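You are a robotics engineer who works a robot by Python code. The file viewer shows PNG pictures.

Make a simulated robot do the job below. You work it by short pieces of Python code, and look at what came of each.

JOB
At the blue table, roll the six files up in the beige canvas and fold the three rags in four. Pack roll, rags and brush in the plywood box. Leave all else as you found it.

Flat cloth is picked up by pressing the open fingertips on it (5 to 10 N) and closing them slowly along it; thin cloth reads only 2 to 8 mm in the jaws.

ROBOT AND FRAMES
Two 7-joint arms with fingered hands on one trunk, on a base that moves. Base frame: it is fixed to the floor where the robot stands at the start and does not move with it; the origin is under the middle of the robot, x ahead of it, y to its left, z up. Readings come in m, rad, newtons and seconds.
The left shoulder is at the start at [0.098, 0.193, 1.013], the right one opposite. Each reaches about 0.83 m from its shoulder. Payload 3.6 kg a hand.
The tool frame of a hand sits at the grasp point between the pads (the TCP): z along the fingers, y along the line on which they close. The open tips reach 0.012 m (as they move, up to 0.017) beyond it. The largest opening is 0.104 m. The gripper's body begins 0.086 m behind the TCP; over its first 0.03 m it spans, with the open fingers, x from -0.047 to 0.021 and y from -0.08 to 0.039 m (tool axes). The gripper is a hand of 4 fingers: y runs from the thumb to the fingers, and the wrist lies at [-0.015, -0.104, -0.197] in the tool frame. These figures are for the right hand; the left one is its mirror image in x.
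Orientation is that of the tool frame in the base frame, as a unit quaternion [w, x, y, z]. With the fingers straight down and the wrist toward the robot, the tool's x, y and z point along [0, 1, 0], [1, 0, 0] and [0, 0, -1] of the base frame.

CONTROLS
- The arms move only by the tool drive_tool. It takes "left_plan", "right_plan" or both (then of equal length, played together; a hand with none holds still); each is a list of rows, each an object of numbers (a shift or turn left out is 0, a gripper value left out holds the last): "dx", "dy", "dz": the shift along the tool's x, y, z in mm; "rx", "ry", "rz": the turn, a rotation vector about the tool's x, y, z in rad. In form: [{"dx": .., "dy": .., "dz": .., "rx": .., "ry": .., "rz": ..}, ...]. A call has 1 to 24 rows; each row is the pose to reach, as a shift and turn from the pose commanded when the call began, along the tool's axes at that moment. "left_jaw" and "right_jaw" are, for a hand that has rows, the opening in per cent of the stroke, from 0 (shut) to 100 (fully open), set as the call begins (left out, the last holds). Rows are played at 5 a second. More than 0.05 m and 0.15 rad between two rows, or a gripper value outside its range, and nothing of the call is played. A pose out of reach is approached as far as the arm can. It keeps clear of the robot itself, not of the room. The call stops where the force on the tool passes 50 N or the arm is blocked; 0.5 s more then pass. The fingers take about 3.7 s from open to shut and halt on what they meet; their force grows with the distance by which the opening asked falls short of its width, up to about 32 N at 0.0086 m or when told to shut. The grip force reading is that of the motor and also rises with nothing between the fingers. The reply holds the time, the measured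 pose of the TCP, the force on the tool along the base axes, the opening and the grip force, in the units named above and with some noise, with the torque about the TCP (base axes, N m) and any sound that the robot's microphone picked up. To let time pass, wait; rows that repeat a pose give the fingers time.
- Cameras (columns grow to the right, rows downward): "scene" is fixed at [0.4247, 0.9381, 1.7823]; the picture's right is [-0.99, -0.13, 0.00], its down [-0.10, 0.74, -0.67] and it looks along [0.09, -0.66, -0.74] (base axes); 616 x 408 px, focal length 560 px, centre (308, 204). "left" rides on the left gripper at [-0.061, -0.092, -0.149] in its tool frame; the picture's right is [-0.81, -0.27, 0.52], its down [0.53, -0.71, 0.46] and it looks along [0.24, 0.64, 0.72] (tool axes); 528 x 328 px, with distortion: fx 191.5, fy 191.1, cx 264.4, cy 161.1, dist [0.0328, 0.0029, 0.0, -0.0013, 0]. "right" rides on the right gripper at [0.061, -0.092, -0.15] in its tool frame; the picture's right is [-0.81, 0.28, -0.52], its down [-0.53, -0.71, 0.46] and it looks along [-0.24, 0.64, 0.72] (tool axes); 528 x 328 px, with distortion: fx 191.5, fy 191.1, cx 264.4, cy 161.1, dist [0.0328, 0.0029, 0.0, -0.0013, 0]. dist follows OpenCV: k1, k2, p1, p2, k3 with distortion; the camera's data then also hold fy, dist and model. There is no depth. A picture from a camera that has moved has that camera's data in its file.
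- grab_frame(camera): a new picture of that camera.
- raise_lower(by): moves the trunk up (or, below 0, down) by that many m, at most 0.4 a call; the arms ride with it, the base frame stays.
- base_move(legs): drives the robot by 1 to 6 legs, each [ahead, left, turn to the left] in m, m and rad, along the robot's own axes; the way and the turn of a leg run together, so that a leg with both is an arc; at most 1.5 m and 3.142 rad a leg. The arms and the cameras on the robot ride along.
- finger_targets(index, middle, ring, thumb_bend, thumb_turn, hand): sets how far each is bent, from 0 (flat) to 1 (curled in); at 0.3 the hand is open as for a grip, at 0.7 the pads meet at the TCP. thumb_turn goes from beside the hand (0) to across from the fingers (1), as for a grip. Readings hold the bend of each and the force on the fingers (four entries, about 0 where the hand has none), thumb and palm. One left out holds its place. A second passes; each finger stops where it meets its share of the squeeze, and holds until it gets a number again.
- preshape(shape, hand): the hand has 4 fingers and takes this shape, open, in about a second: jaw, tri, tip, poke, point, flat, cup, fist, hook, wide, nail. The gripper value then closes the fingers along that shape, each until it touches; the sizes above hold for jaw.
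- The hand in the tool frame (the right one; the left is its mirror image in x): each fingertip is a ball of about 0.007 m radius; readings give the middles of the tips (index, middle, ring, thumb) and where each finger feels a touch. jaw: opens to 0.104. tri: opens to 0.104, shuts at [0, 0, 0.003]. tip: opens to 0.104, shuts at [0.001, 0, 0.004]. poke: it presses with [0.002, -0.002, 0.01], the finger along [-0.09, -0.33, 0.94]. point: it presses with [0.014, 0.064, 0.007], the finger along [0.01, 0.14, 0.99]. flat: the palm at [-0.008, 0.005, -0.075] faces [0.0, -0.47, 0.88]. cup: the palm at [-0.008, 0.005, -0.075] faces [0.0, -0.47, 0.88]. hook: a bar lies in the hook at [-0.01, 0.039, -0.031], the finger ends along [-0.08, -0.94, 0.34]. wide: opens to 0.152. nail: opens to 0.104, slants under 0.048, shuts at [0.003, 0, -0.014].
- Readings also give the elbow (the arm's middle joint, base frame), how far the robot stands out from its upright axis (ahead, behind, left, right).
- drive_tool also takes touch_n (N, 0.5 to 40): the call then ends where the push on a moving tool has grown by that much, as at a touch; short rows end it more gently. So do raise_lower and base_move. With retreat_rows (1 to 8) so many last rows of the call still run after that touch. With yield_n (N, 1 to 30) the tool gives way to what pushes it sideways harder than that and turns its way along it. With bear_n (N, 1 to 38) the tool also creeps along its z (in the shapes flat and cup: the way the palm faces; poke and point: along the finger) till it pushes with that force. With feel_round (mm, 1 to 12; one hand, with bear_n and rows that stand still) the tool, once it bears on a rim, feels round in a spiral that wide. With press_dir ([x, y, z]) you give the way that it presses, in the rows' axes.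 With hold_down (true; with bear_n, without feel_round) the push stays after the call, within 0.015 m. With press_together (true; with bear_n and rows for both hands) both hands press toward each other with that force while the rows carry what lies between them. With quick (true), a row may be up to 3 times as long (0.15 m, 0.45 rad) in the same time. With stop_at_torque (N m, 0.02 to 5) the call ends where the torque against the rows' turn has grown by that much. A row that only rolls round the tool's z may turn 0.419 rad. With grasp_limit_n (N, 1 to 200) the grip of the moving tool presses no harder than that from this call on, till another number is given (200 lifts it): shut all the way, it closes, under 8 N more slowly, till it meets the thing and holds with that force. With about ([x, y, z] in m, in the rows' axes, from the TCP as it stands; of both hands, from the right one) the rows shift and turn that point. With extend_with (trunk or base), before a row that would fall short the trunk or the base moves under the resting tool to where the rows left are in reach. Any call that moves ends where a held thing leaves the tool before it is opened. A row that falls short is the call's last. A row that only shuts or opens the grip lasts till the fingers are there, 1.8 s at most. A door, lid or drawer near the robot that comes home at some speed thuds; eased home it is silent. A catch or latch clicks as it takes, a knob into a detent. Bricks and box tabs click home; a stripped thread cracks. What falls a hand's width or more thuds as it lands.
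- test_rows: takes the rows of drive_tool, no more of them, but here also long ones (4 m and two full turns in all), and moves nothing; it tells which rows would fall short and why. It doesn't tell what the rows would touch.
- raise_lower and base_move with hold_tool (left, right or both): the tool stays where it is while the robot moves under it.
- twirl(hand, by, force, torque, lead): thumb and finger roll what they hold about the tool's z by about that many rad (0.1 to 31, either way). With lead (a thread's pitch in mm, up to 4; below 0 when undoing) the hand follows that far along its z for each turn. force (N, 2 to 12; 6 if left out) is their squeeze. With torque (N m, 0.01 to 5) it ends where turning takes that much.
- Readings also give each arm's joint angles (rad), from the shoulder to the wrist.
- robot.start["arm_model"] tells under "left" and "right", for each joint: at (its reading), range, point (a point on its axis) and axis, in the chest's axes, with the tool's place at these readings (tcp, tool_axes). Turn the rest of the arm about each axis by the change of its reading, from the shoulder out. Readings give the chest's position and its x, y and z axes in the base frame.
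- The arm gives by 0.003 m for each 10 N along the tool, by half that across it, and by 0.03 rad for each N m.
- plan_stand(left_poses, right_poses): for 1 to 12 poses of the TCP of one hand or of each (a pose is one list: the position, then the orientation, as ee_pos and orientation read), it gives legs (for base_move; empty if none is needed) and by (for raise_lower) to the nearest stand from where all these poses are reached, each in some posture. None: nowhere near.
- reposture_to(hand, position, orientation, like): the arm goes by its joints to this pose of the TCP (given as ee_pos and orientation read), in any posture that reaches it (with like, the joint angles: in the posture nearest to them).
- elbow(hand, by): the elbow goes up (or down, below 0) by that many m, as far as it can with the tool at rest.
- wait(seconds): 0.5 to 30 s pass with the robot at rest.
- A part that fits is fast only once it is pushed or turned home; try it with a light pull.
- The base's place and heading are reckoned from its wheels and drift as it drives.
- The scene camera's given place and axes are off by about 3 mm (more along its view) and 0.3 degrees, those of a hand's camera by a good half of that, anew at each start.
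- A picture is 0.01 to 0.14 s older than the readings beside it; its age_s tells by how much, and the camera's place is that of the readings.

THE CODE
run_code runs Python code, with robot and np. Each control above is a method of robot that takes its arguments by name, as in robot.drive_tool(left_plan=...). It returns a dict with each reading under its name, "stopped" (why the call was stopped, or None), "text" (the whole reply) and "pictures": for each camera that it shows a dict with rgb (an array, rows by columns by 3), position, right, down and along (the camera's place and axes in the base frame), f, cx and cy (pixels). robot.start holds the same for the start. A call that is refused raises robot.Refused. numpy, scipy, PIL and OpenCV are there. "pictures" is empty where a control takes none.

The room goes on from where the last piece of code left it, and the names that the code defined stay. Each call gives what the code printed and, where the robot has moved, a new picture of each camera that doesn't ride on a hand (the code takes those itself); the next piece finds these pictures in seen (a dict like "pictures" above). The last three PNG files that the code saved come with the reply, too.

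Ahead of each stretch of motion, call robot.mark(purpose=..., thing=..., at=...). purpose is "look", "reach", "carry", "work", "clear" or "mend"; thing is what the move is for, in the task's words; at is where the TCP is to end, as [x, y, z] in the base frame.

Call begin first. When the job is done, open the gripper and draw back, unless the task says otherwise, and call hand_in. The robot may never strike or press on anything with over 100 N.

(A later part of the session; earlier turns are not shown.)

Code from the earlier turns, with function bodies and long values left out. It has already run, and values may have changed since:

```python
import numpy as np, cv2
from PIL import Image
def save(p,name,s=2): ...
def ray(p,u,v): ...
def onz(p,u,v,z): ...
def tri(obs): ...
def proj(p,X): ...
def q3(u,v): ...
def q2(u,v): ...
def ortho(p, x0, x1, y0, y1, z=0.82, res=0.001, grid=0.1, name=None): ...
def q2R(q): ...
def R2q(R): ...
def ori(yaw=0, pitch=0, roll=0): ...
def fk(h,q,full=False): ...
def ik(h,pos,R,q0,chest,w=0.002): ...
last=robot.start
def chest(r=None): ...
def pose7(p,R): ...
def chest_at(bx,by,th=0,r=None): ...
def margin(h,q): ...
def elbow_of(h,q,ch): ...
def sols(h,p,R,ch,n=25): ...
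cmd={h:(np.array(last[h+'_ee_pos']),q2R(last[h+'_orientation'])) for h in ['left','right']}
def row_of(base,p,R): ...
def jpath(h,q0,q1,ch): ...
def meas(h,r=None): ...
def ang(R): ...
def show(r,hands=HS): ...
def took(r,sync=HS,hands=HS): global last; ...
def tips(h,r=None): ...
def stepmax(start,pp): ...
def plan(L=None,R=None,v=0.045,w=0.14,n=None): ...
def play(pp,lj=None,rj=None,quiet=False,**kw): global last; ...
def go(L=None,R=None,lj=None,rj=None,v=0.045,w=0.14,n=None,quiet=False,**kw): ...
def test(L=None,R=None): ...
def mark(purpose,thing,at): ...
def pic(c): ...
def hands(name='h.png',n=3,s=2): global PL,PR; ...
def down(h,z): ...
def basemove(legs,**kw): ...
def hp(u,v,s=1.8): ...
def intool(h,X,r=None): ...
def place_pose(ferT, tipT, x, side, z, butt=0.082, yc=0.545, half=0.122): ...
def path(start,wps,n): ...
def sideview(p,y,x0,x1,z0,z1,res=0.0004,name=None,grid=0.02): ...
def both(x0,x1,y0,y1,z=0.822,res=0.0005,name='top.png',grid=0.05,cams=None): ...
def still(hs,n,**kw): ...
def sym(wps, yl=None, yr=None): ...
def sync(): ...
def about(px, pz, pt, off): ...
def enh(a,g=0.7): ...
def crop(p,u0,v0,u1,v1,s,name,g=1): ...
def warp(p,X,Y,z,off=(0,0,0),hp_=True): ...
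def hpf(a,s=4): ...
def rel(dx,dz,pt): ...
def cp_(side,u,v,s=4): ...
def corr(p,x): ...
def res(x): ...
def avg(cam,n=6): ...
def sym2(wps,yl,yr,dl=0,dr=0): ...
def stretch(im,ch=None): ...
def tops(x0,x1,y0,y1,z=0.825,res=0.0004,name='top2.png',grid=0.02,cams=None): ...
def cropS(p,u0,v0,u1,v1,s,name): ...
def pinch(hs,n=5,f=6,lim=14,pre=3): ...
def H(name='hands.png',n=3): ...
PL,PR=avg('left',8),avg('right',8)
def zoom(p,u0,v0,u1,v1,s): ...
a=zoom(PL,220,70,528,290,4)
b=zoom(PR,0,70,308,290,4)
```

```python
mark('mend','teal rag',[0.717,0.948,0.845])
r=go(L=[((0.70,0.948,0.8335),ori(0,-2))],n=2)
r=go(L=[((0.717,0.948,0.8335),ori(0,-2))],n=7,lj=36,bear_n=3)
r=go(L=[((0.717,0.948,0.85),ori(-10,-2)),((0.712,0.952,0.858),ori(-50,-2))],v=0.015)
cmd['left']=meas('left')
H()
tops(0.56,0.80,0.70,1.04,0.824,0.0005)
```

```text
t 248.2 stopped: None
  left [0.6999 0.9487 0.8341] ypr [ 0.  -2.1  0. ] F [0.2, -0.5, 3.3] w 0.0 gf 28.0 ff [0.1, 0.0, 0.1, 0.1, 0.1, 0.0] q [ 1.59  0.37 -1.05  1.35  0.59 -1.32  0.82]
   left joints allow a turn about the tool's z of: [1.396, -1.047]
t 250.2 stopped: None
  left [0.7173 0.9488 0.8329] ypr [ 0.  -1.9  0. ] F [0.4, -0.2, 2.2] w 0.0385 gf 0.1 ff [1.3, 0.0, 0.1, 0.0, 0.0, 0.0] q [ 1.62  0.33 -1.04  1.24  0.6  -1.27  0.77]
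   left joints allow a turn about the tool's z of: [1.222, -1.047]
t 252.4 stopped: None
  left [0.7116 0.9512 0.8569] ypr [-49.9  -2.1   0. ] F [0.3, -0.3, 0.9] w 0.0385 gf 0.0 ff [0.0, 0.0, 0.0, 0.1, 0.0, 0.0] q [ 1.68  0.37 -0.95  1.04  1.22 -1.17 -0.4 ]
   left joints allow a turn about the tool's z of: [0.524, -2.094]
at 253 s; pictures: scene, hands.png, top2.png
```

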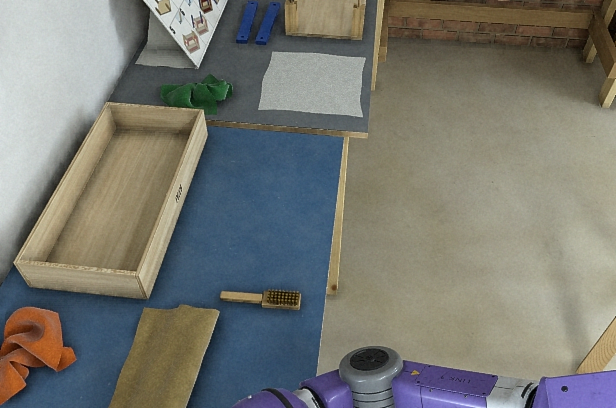

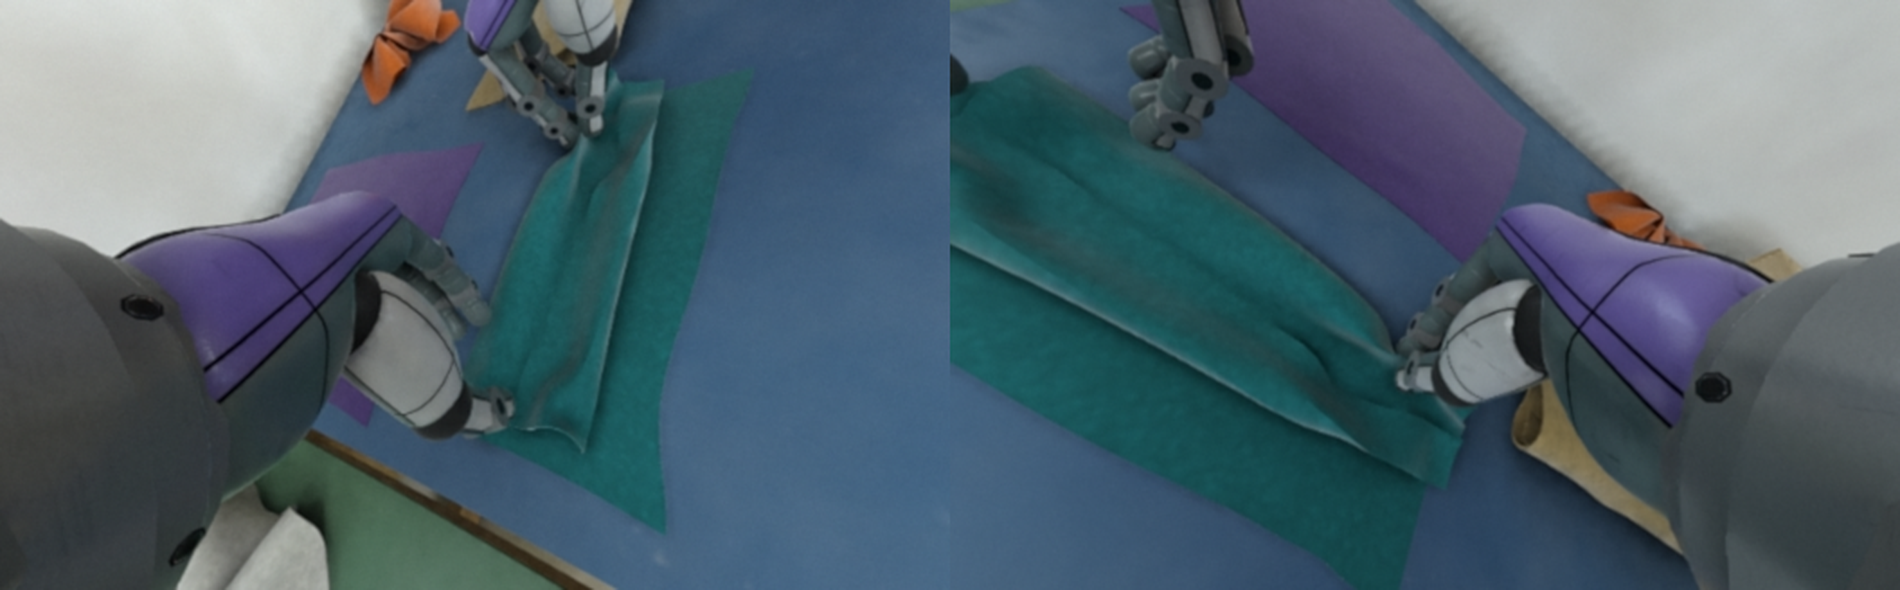

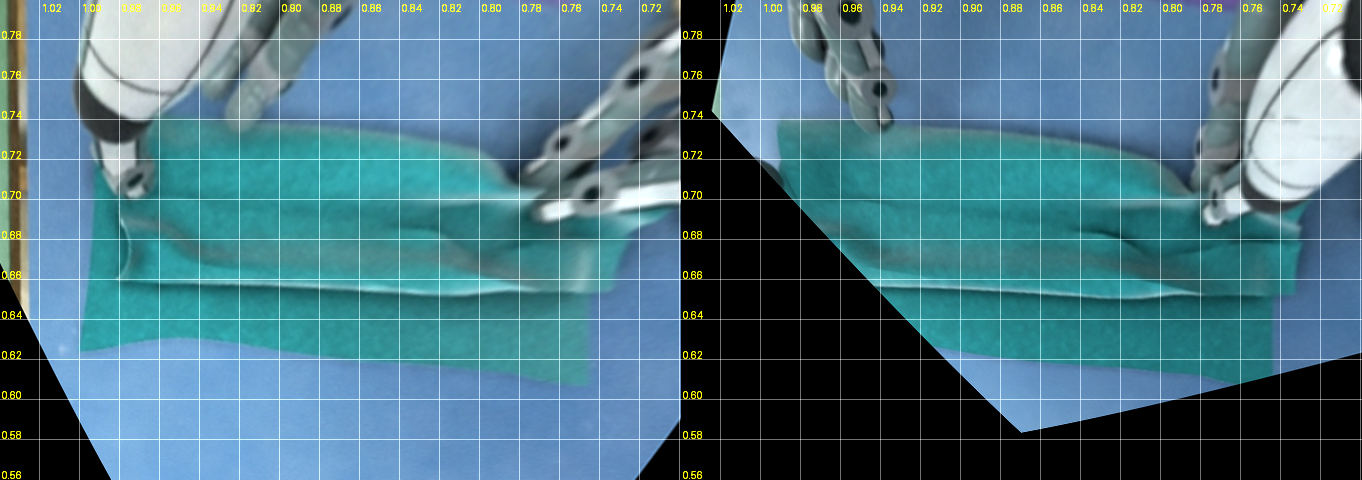

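```python
PL,PR=avg('left',10),avg('right',6)
a=zoom(PL,250,170,390,305,8);Image.fromarray(a).save('zl.png')
b=zoom(PL,280,25,430,175,7);Image.fromarray(b).save('zl2.png')
c=zoom(PR,0,25,160,175,7);Image.fromarray(c).save('zr.png')
```

```text
at 255 s; pictures: zl.png, zl2.png, zr.png
```

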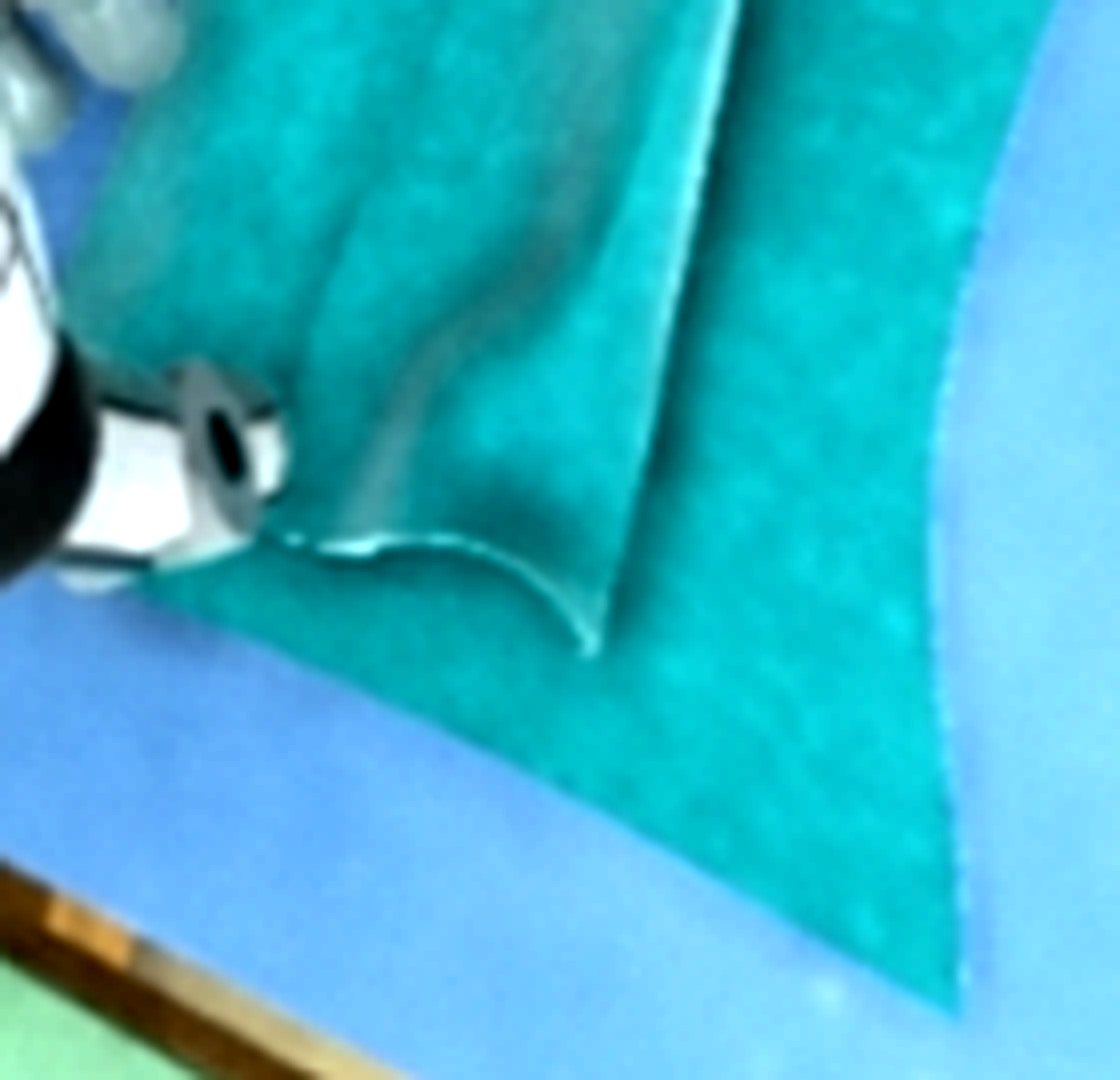

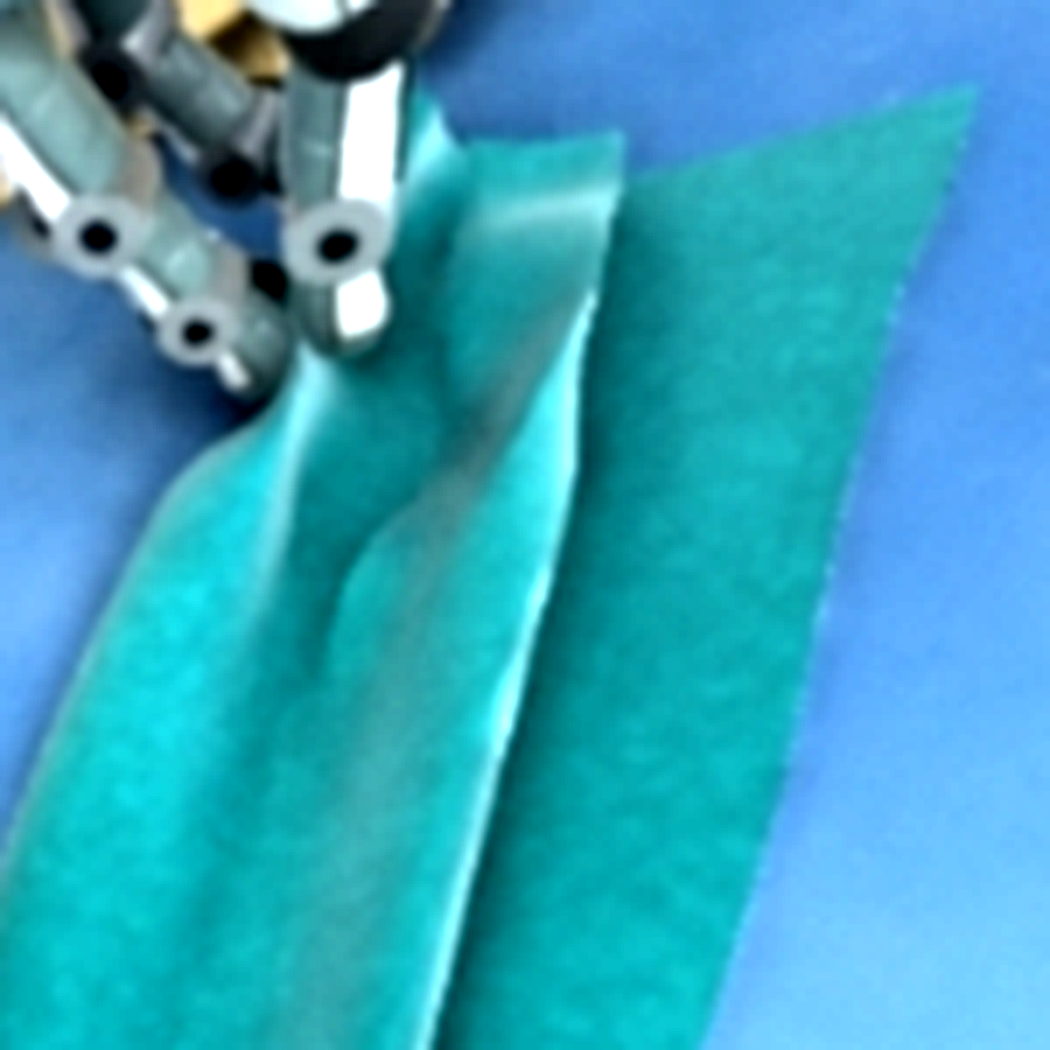

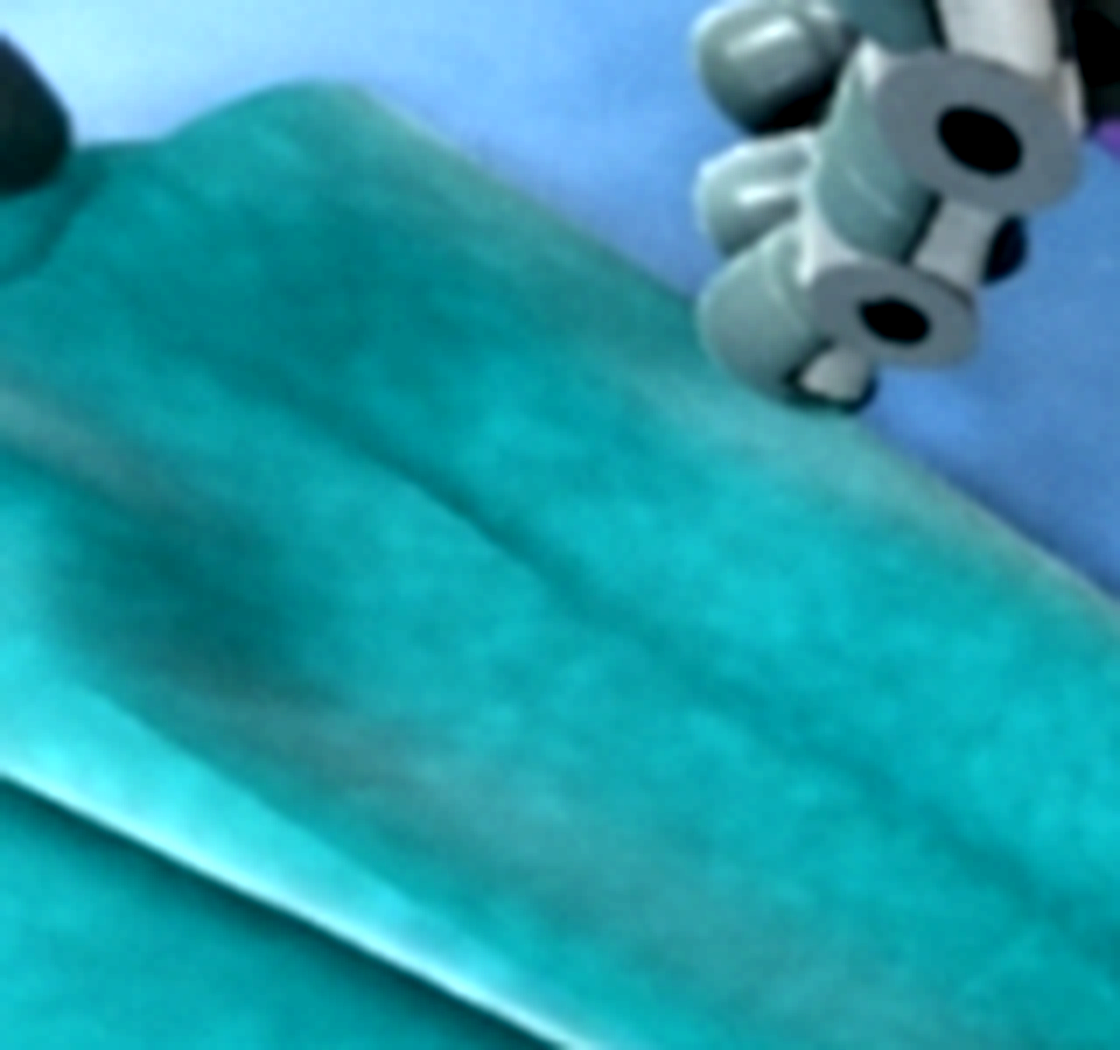

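```python
R65=ori(-65,-2)
p0=np.array([0.7195,0.949,0.8345])
mark('mend','teal rag',p0)
r=go(L=[(p0+[0,0,0.008],R65),(p0,R65)],v=0.012,lj=38)
r=still(['left'],3,bear_n=7,quiet=True)
p,Rm=cmd['left']
d=R65[:,1].copy();d[2]=0
r=go(L=[(p+0.016*d,R65)],n=7,lj=0,bear_n=7,grasp_limit_n=28)
r=still(['left'],3,bear_n=7,lj=0)
print(last['left_fingertips'])
H()
```

```text
t 256.5 stopped: None
  left [0.7196 0.9498 0.8344] ypr [-65.   -2.   -0.1] F [0.3, 0.2, 0.6] w 0.04 gf 0.1 ff [0.0, 0.0, 0.0, 0.0, 0.1, 0.1] q [ 1.73  0.24 -0.9   0.69  1.37 -1.22 -0.89]
   left joints allow a turn about the tool's z of: [0.175, -2.094]
t 259.4 stopped: None
  left [0.7266 0.9339 0.833 ] ypr [-65.   -2.   -0.4] F [1.1, -1.8, 7.9] w 0.0 gf 0.0 ff [0.0, 0.0, 0.0, 0.0, 0.0, 0.0] q [ 1.77  0.15 -0.9   0.55  1.37 -1.2  -0.95]
   left joints allow a turn about the tool's z of: [0.0, -1.745]
t 260.6 stopped: None
  left [0.7265 0.9354 0.8321] ypr [-65.   -2.2  -0.3] F [0.3, 0.1, 6.1] w 0.0 gf 27.7 ff [0.1, 0.0, 0.0, 0.0, 0.0, 0.1] q [ 1.77  0.15 -0.9   0.55  1.36 -1.2  -0.95]
   left joints allow a turn about the tool's z of: [0.0, -1.745]
[[-0.0078, 0.0012, 0.0037], [0.0097, -0.0003, 0.0032], [0.0279, 0.0, -0.0006], [0.0006, -0.0021, 0.0022]]
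at 261 s; pictures: scene, hands.png
```

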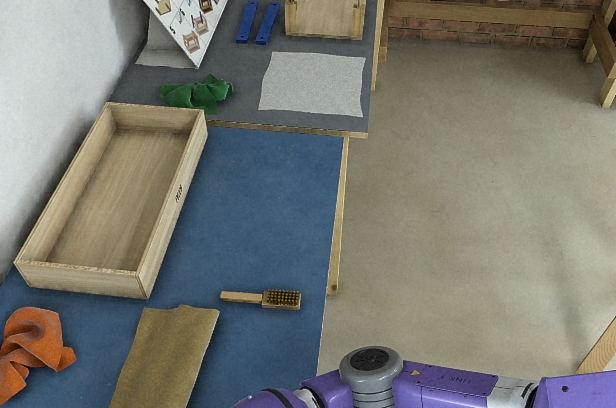

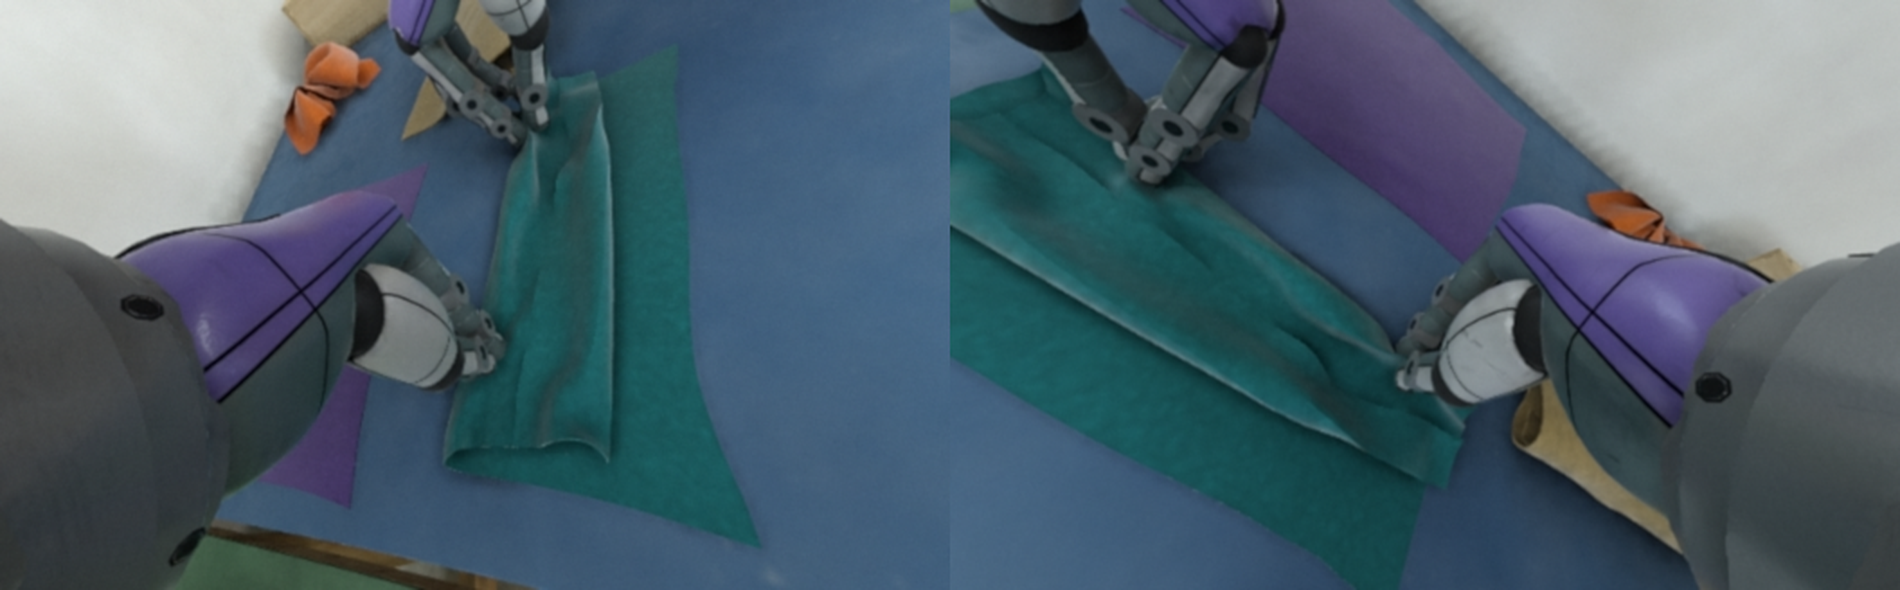

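```python
PL,PR=avg('left',12),avg('right',6)
a=zoom(PL,235,165,365,280,9);Image.fromarray(a).save('zl.png')
c=zoom(PR,0,25,160,175,7);Image.fromarray(c).save('zr.png')
tops(0.56,0.80,0.70,1.04,0.824,0.0005)
```

```text
at 261 s; pictures: zl.png, zr.png, top2.png
```

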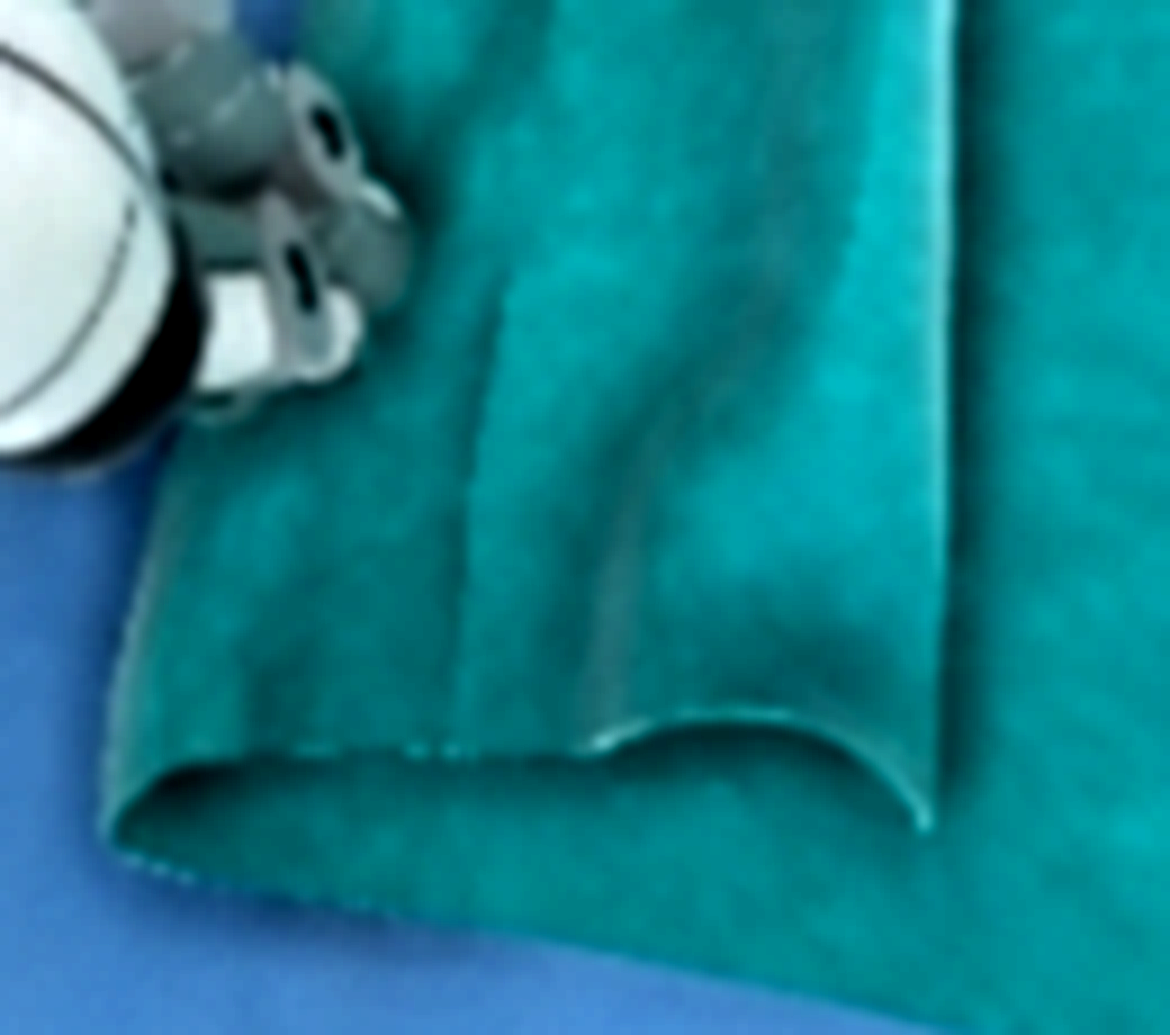

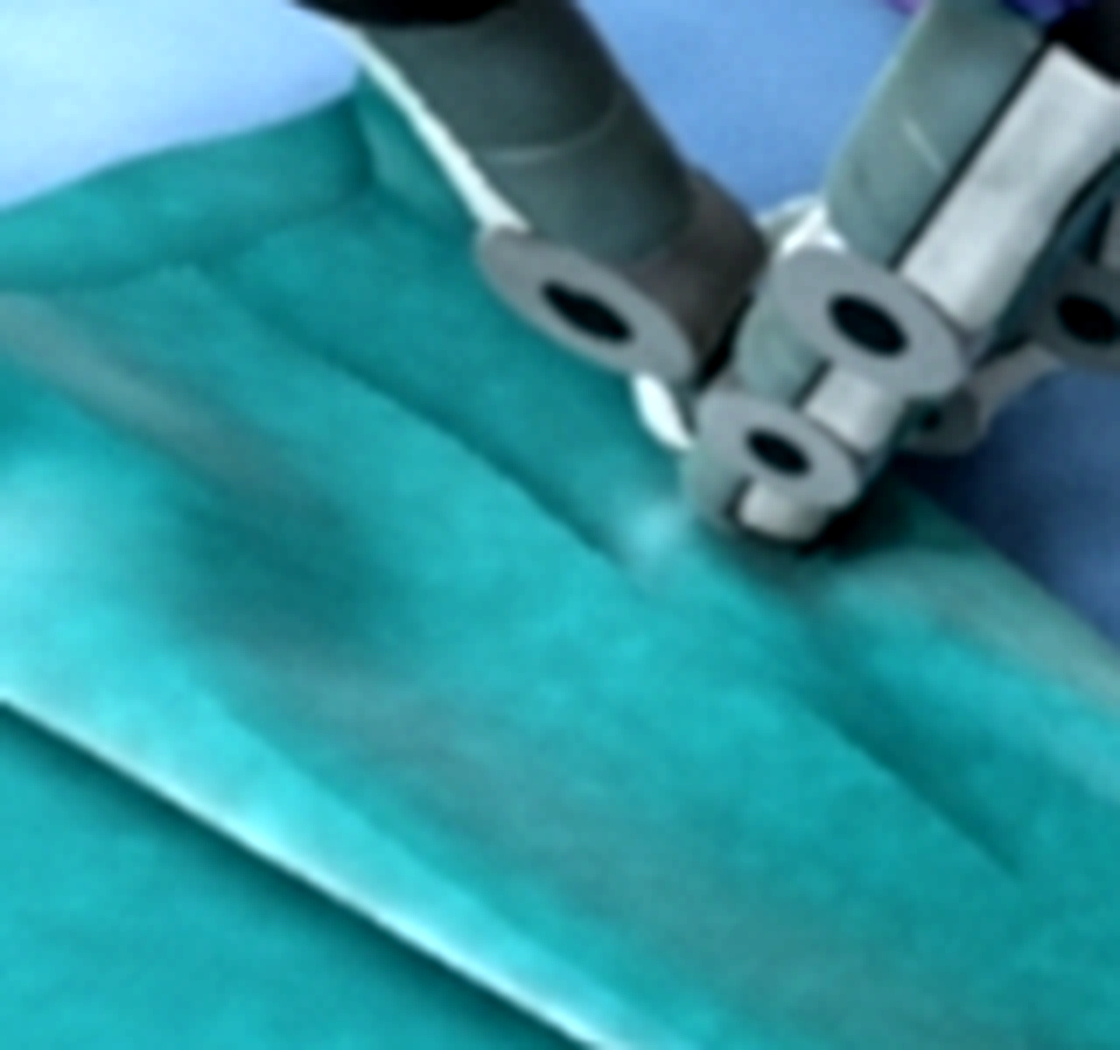

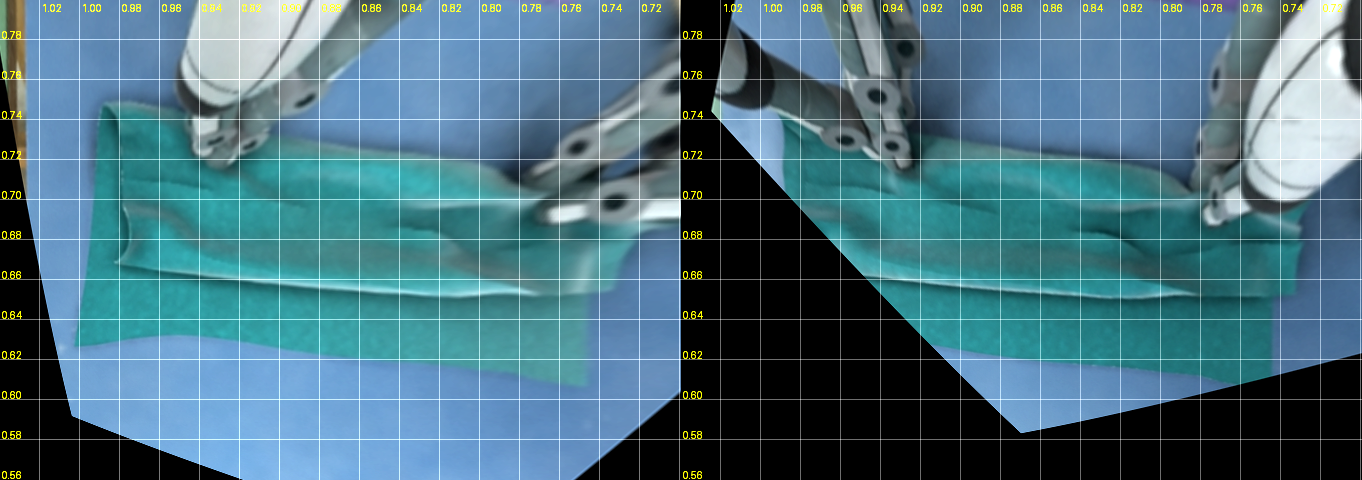

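```python
mark('mend','teal rag',[0.61,0.937,0.965])
r=go(L=[((0.722,0.936,0.86),R65),((0.61,0.937,0.965),R65)],R=[((0.701,0.776,0.863),ori(0,-2)),((0.60,0.776,0.965),ori(0,-2))],v=0.03)
sync();H()
```

```text
t 263.0 stopped: None
  left [0.6098 0.9363 0.9617] ypr [-65.   -2.2   0.1] F [0.1, -0.6, 0.3] w 0.0 gf 3.1 ff [0.1, 0.0, 0.0, 0.0, 0.0, 0.1] q [ 1.71  0.54 -0.86  1.56  1.37 -1.45 -0.29]
  right [0.6006 0.776  0.9651] ypr [-0.2 -1.8 -0. ] F [0.2, -0.1, -0.4] w 0.0 gf 28.6 ff [0.0, 0.0, 0.0, 0.0, 0.1, 0.0] q [ 1.65  0.52 -0.88  1.9   0.73 -1.79  0.95]
   left joints allow a turn about the tool's z of: [1.396, -1.571] | right joints allow a turn about the tool's z of: [2.443, -2.618]
at 264 s; pictures: scene, hands.png
```

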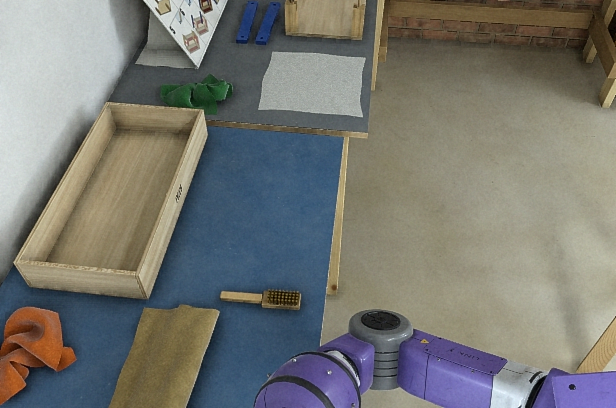

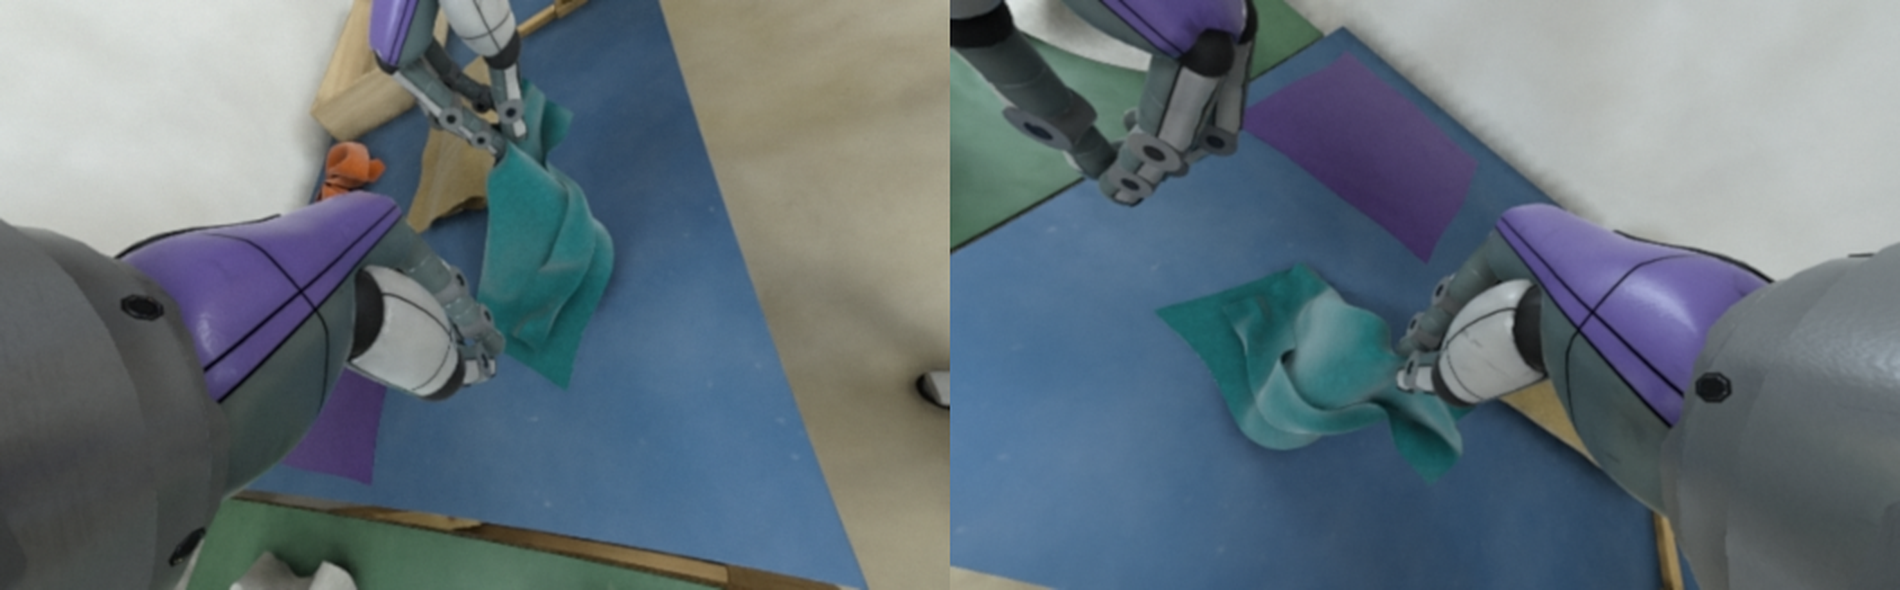

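```python
PL,PR=avg('left',10),avg('right',10)
a=zoom(PL,230,30,380,230,5);
c=zoom(PR,100,120,310,285,6)
Image.fromarray(a).save('zl.png');Image.fromarray(c).save('zr.png')
tops(0.52,0.80,0.70,1.04,0.824,0.0005)
```

```text
at 267 s; pictures: zl.png, zr.png, top2.png
```

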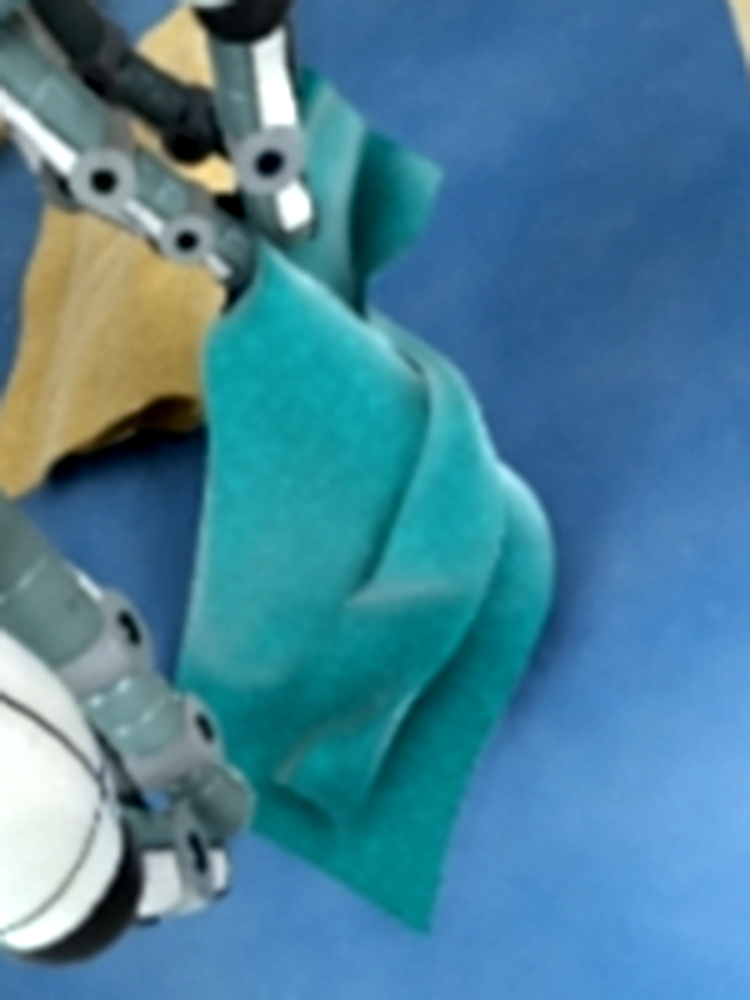

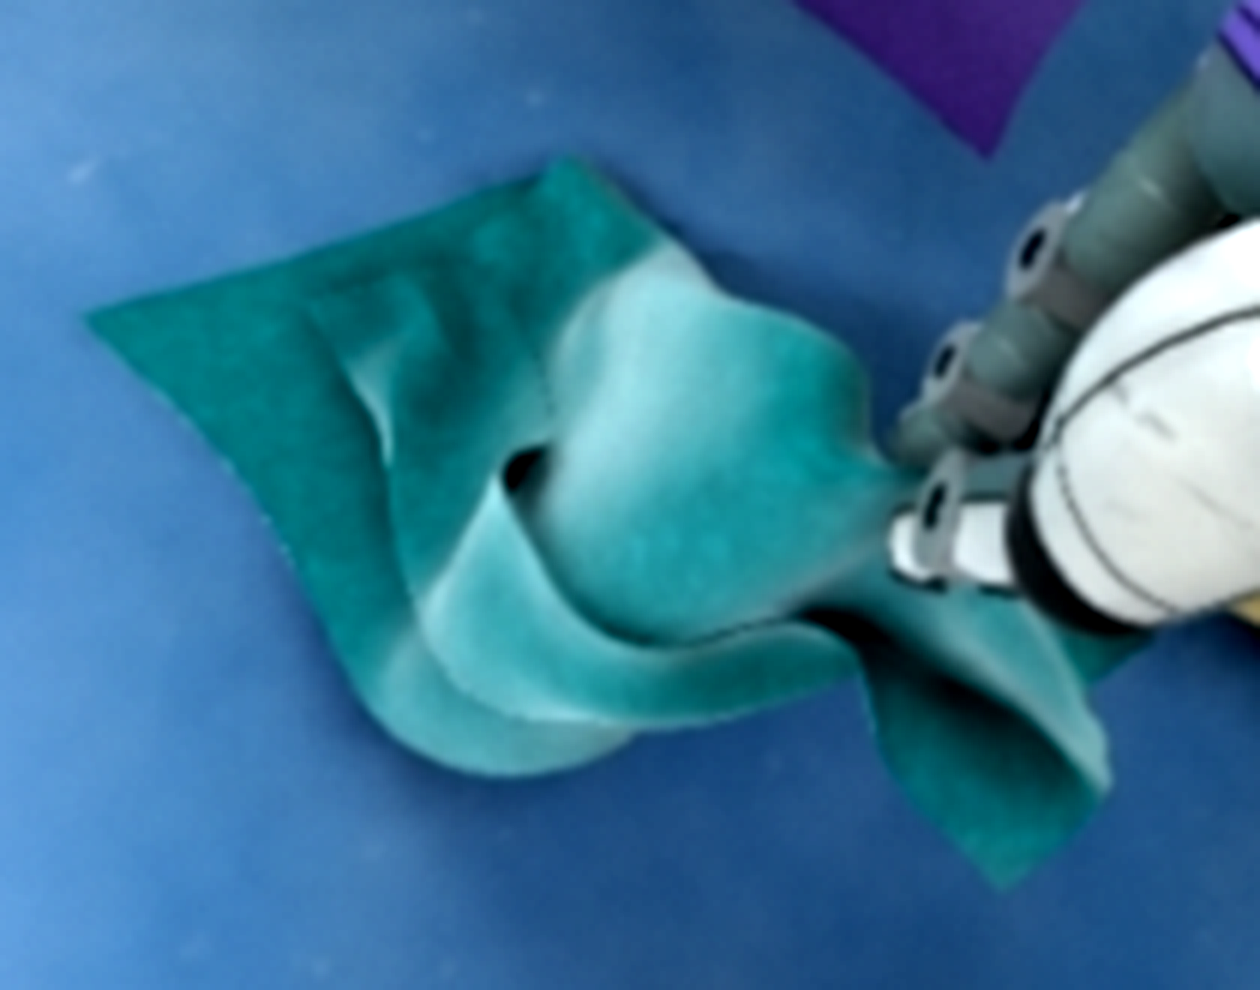

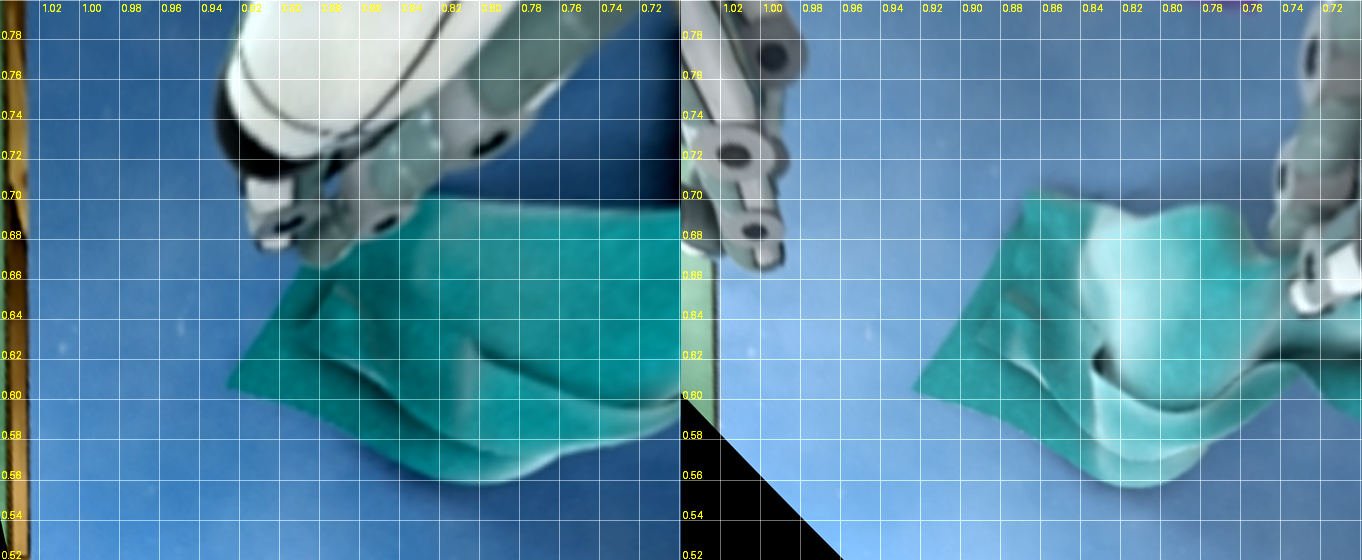

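```python
mark('mend','teal rag',[0.61,0.78,1.09])
r=go(R=[((0.61,0.78,1.09),ori(0,-2))],v=0.035)
H()
```

```text
t 269.3 stopped: None
  right [0.611  0.7791 1.0897] ypr [ 0.  -2.3  0.4] F [-0.2, 0.2, -0.5] w 0.0 gf 28.2 ff [0.1, 0.0, 0.0, 0.0, 0.0, 0.0] q [ 2.08  0.52 -1.02  1.71  1.06 -1.82  0.98]
   right joints allow a turn about the tool's z of: [1.92, -2.094]
at 270 s; pictures: scene, hands.png
```

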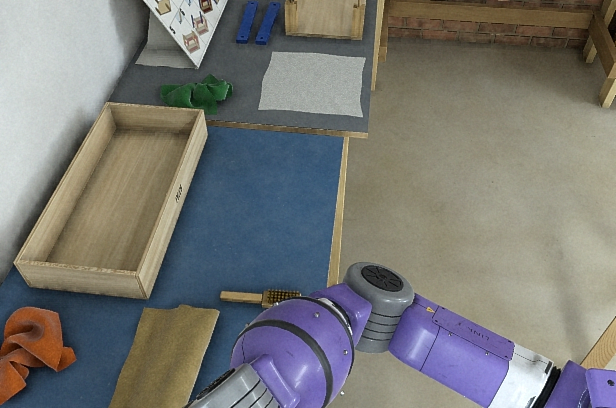

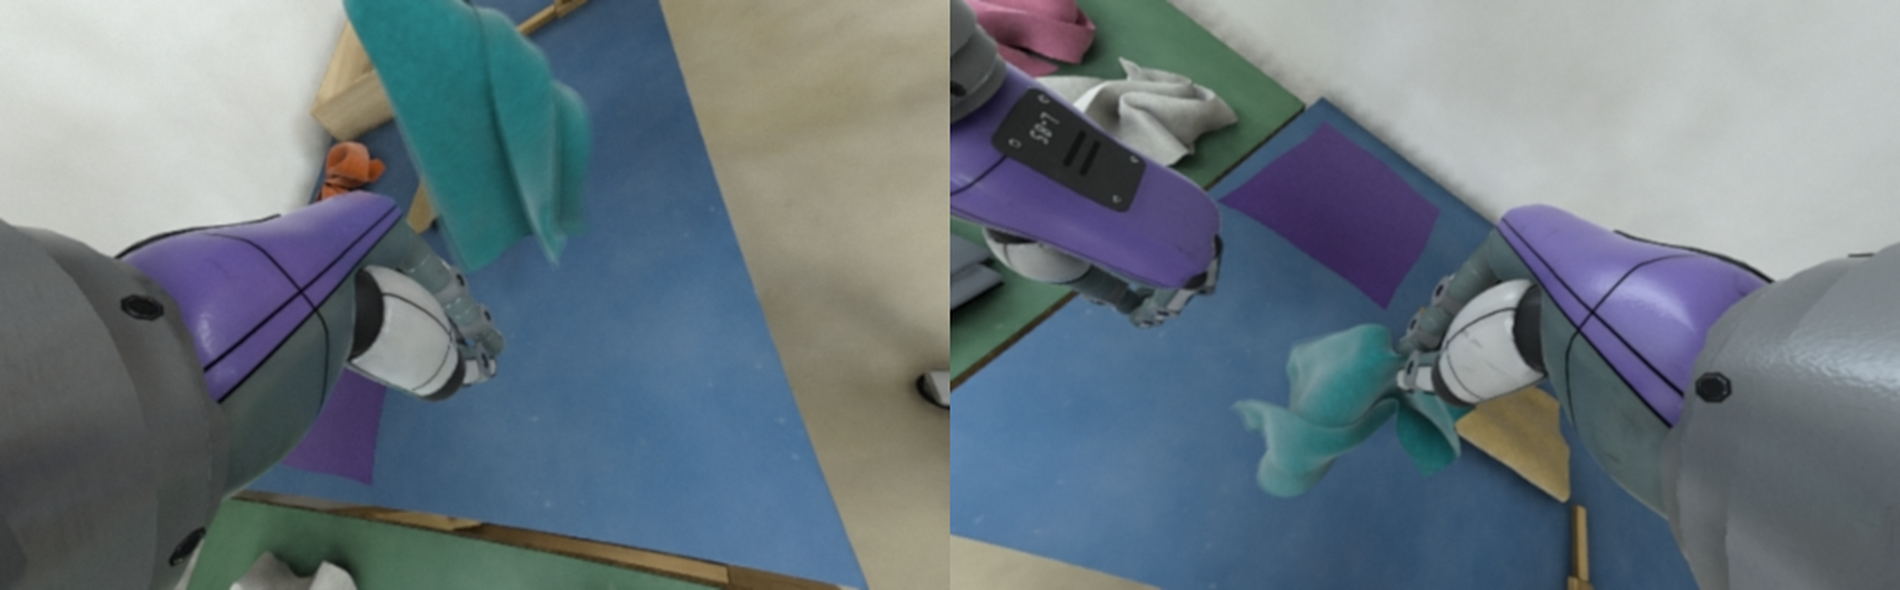

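```python
PL,PR=avg('left',10),avg('right',10)
a=zoom(PL,180,0,350,165,6);
c=zoom(PR,140,165,310,290,7)
Image.fromarray(a).save('zl.png');Image.fromarray(c).save('zr.png')
```

```text
at 271 s; pictures: zl.png, zr.png
```

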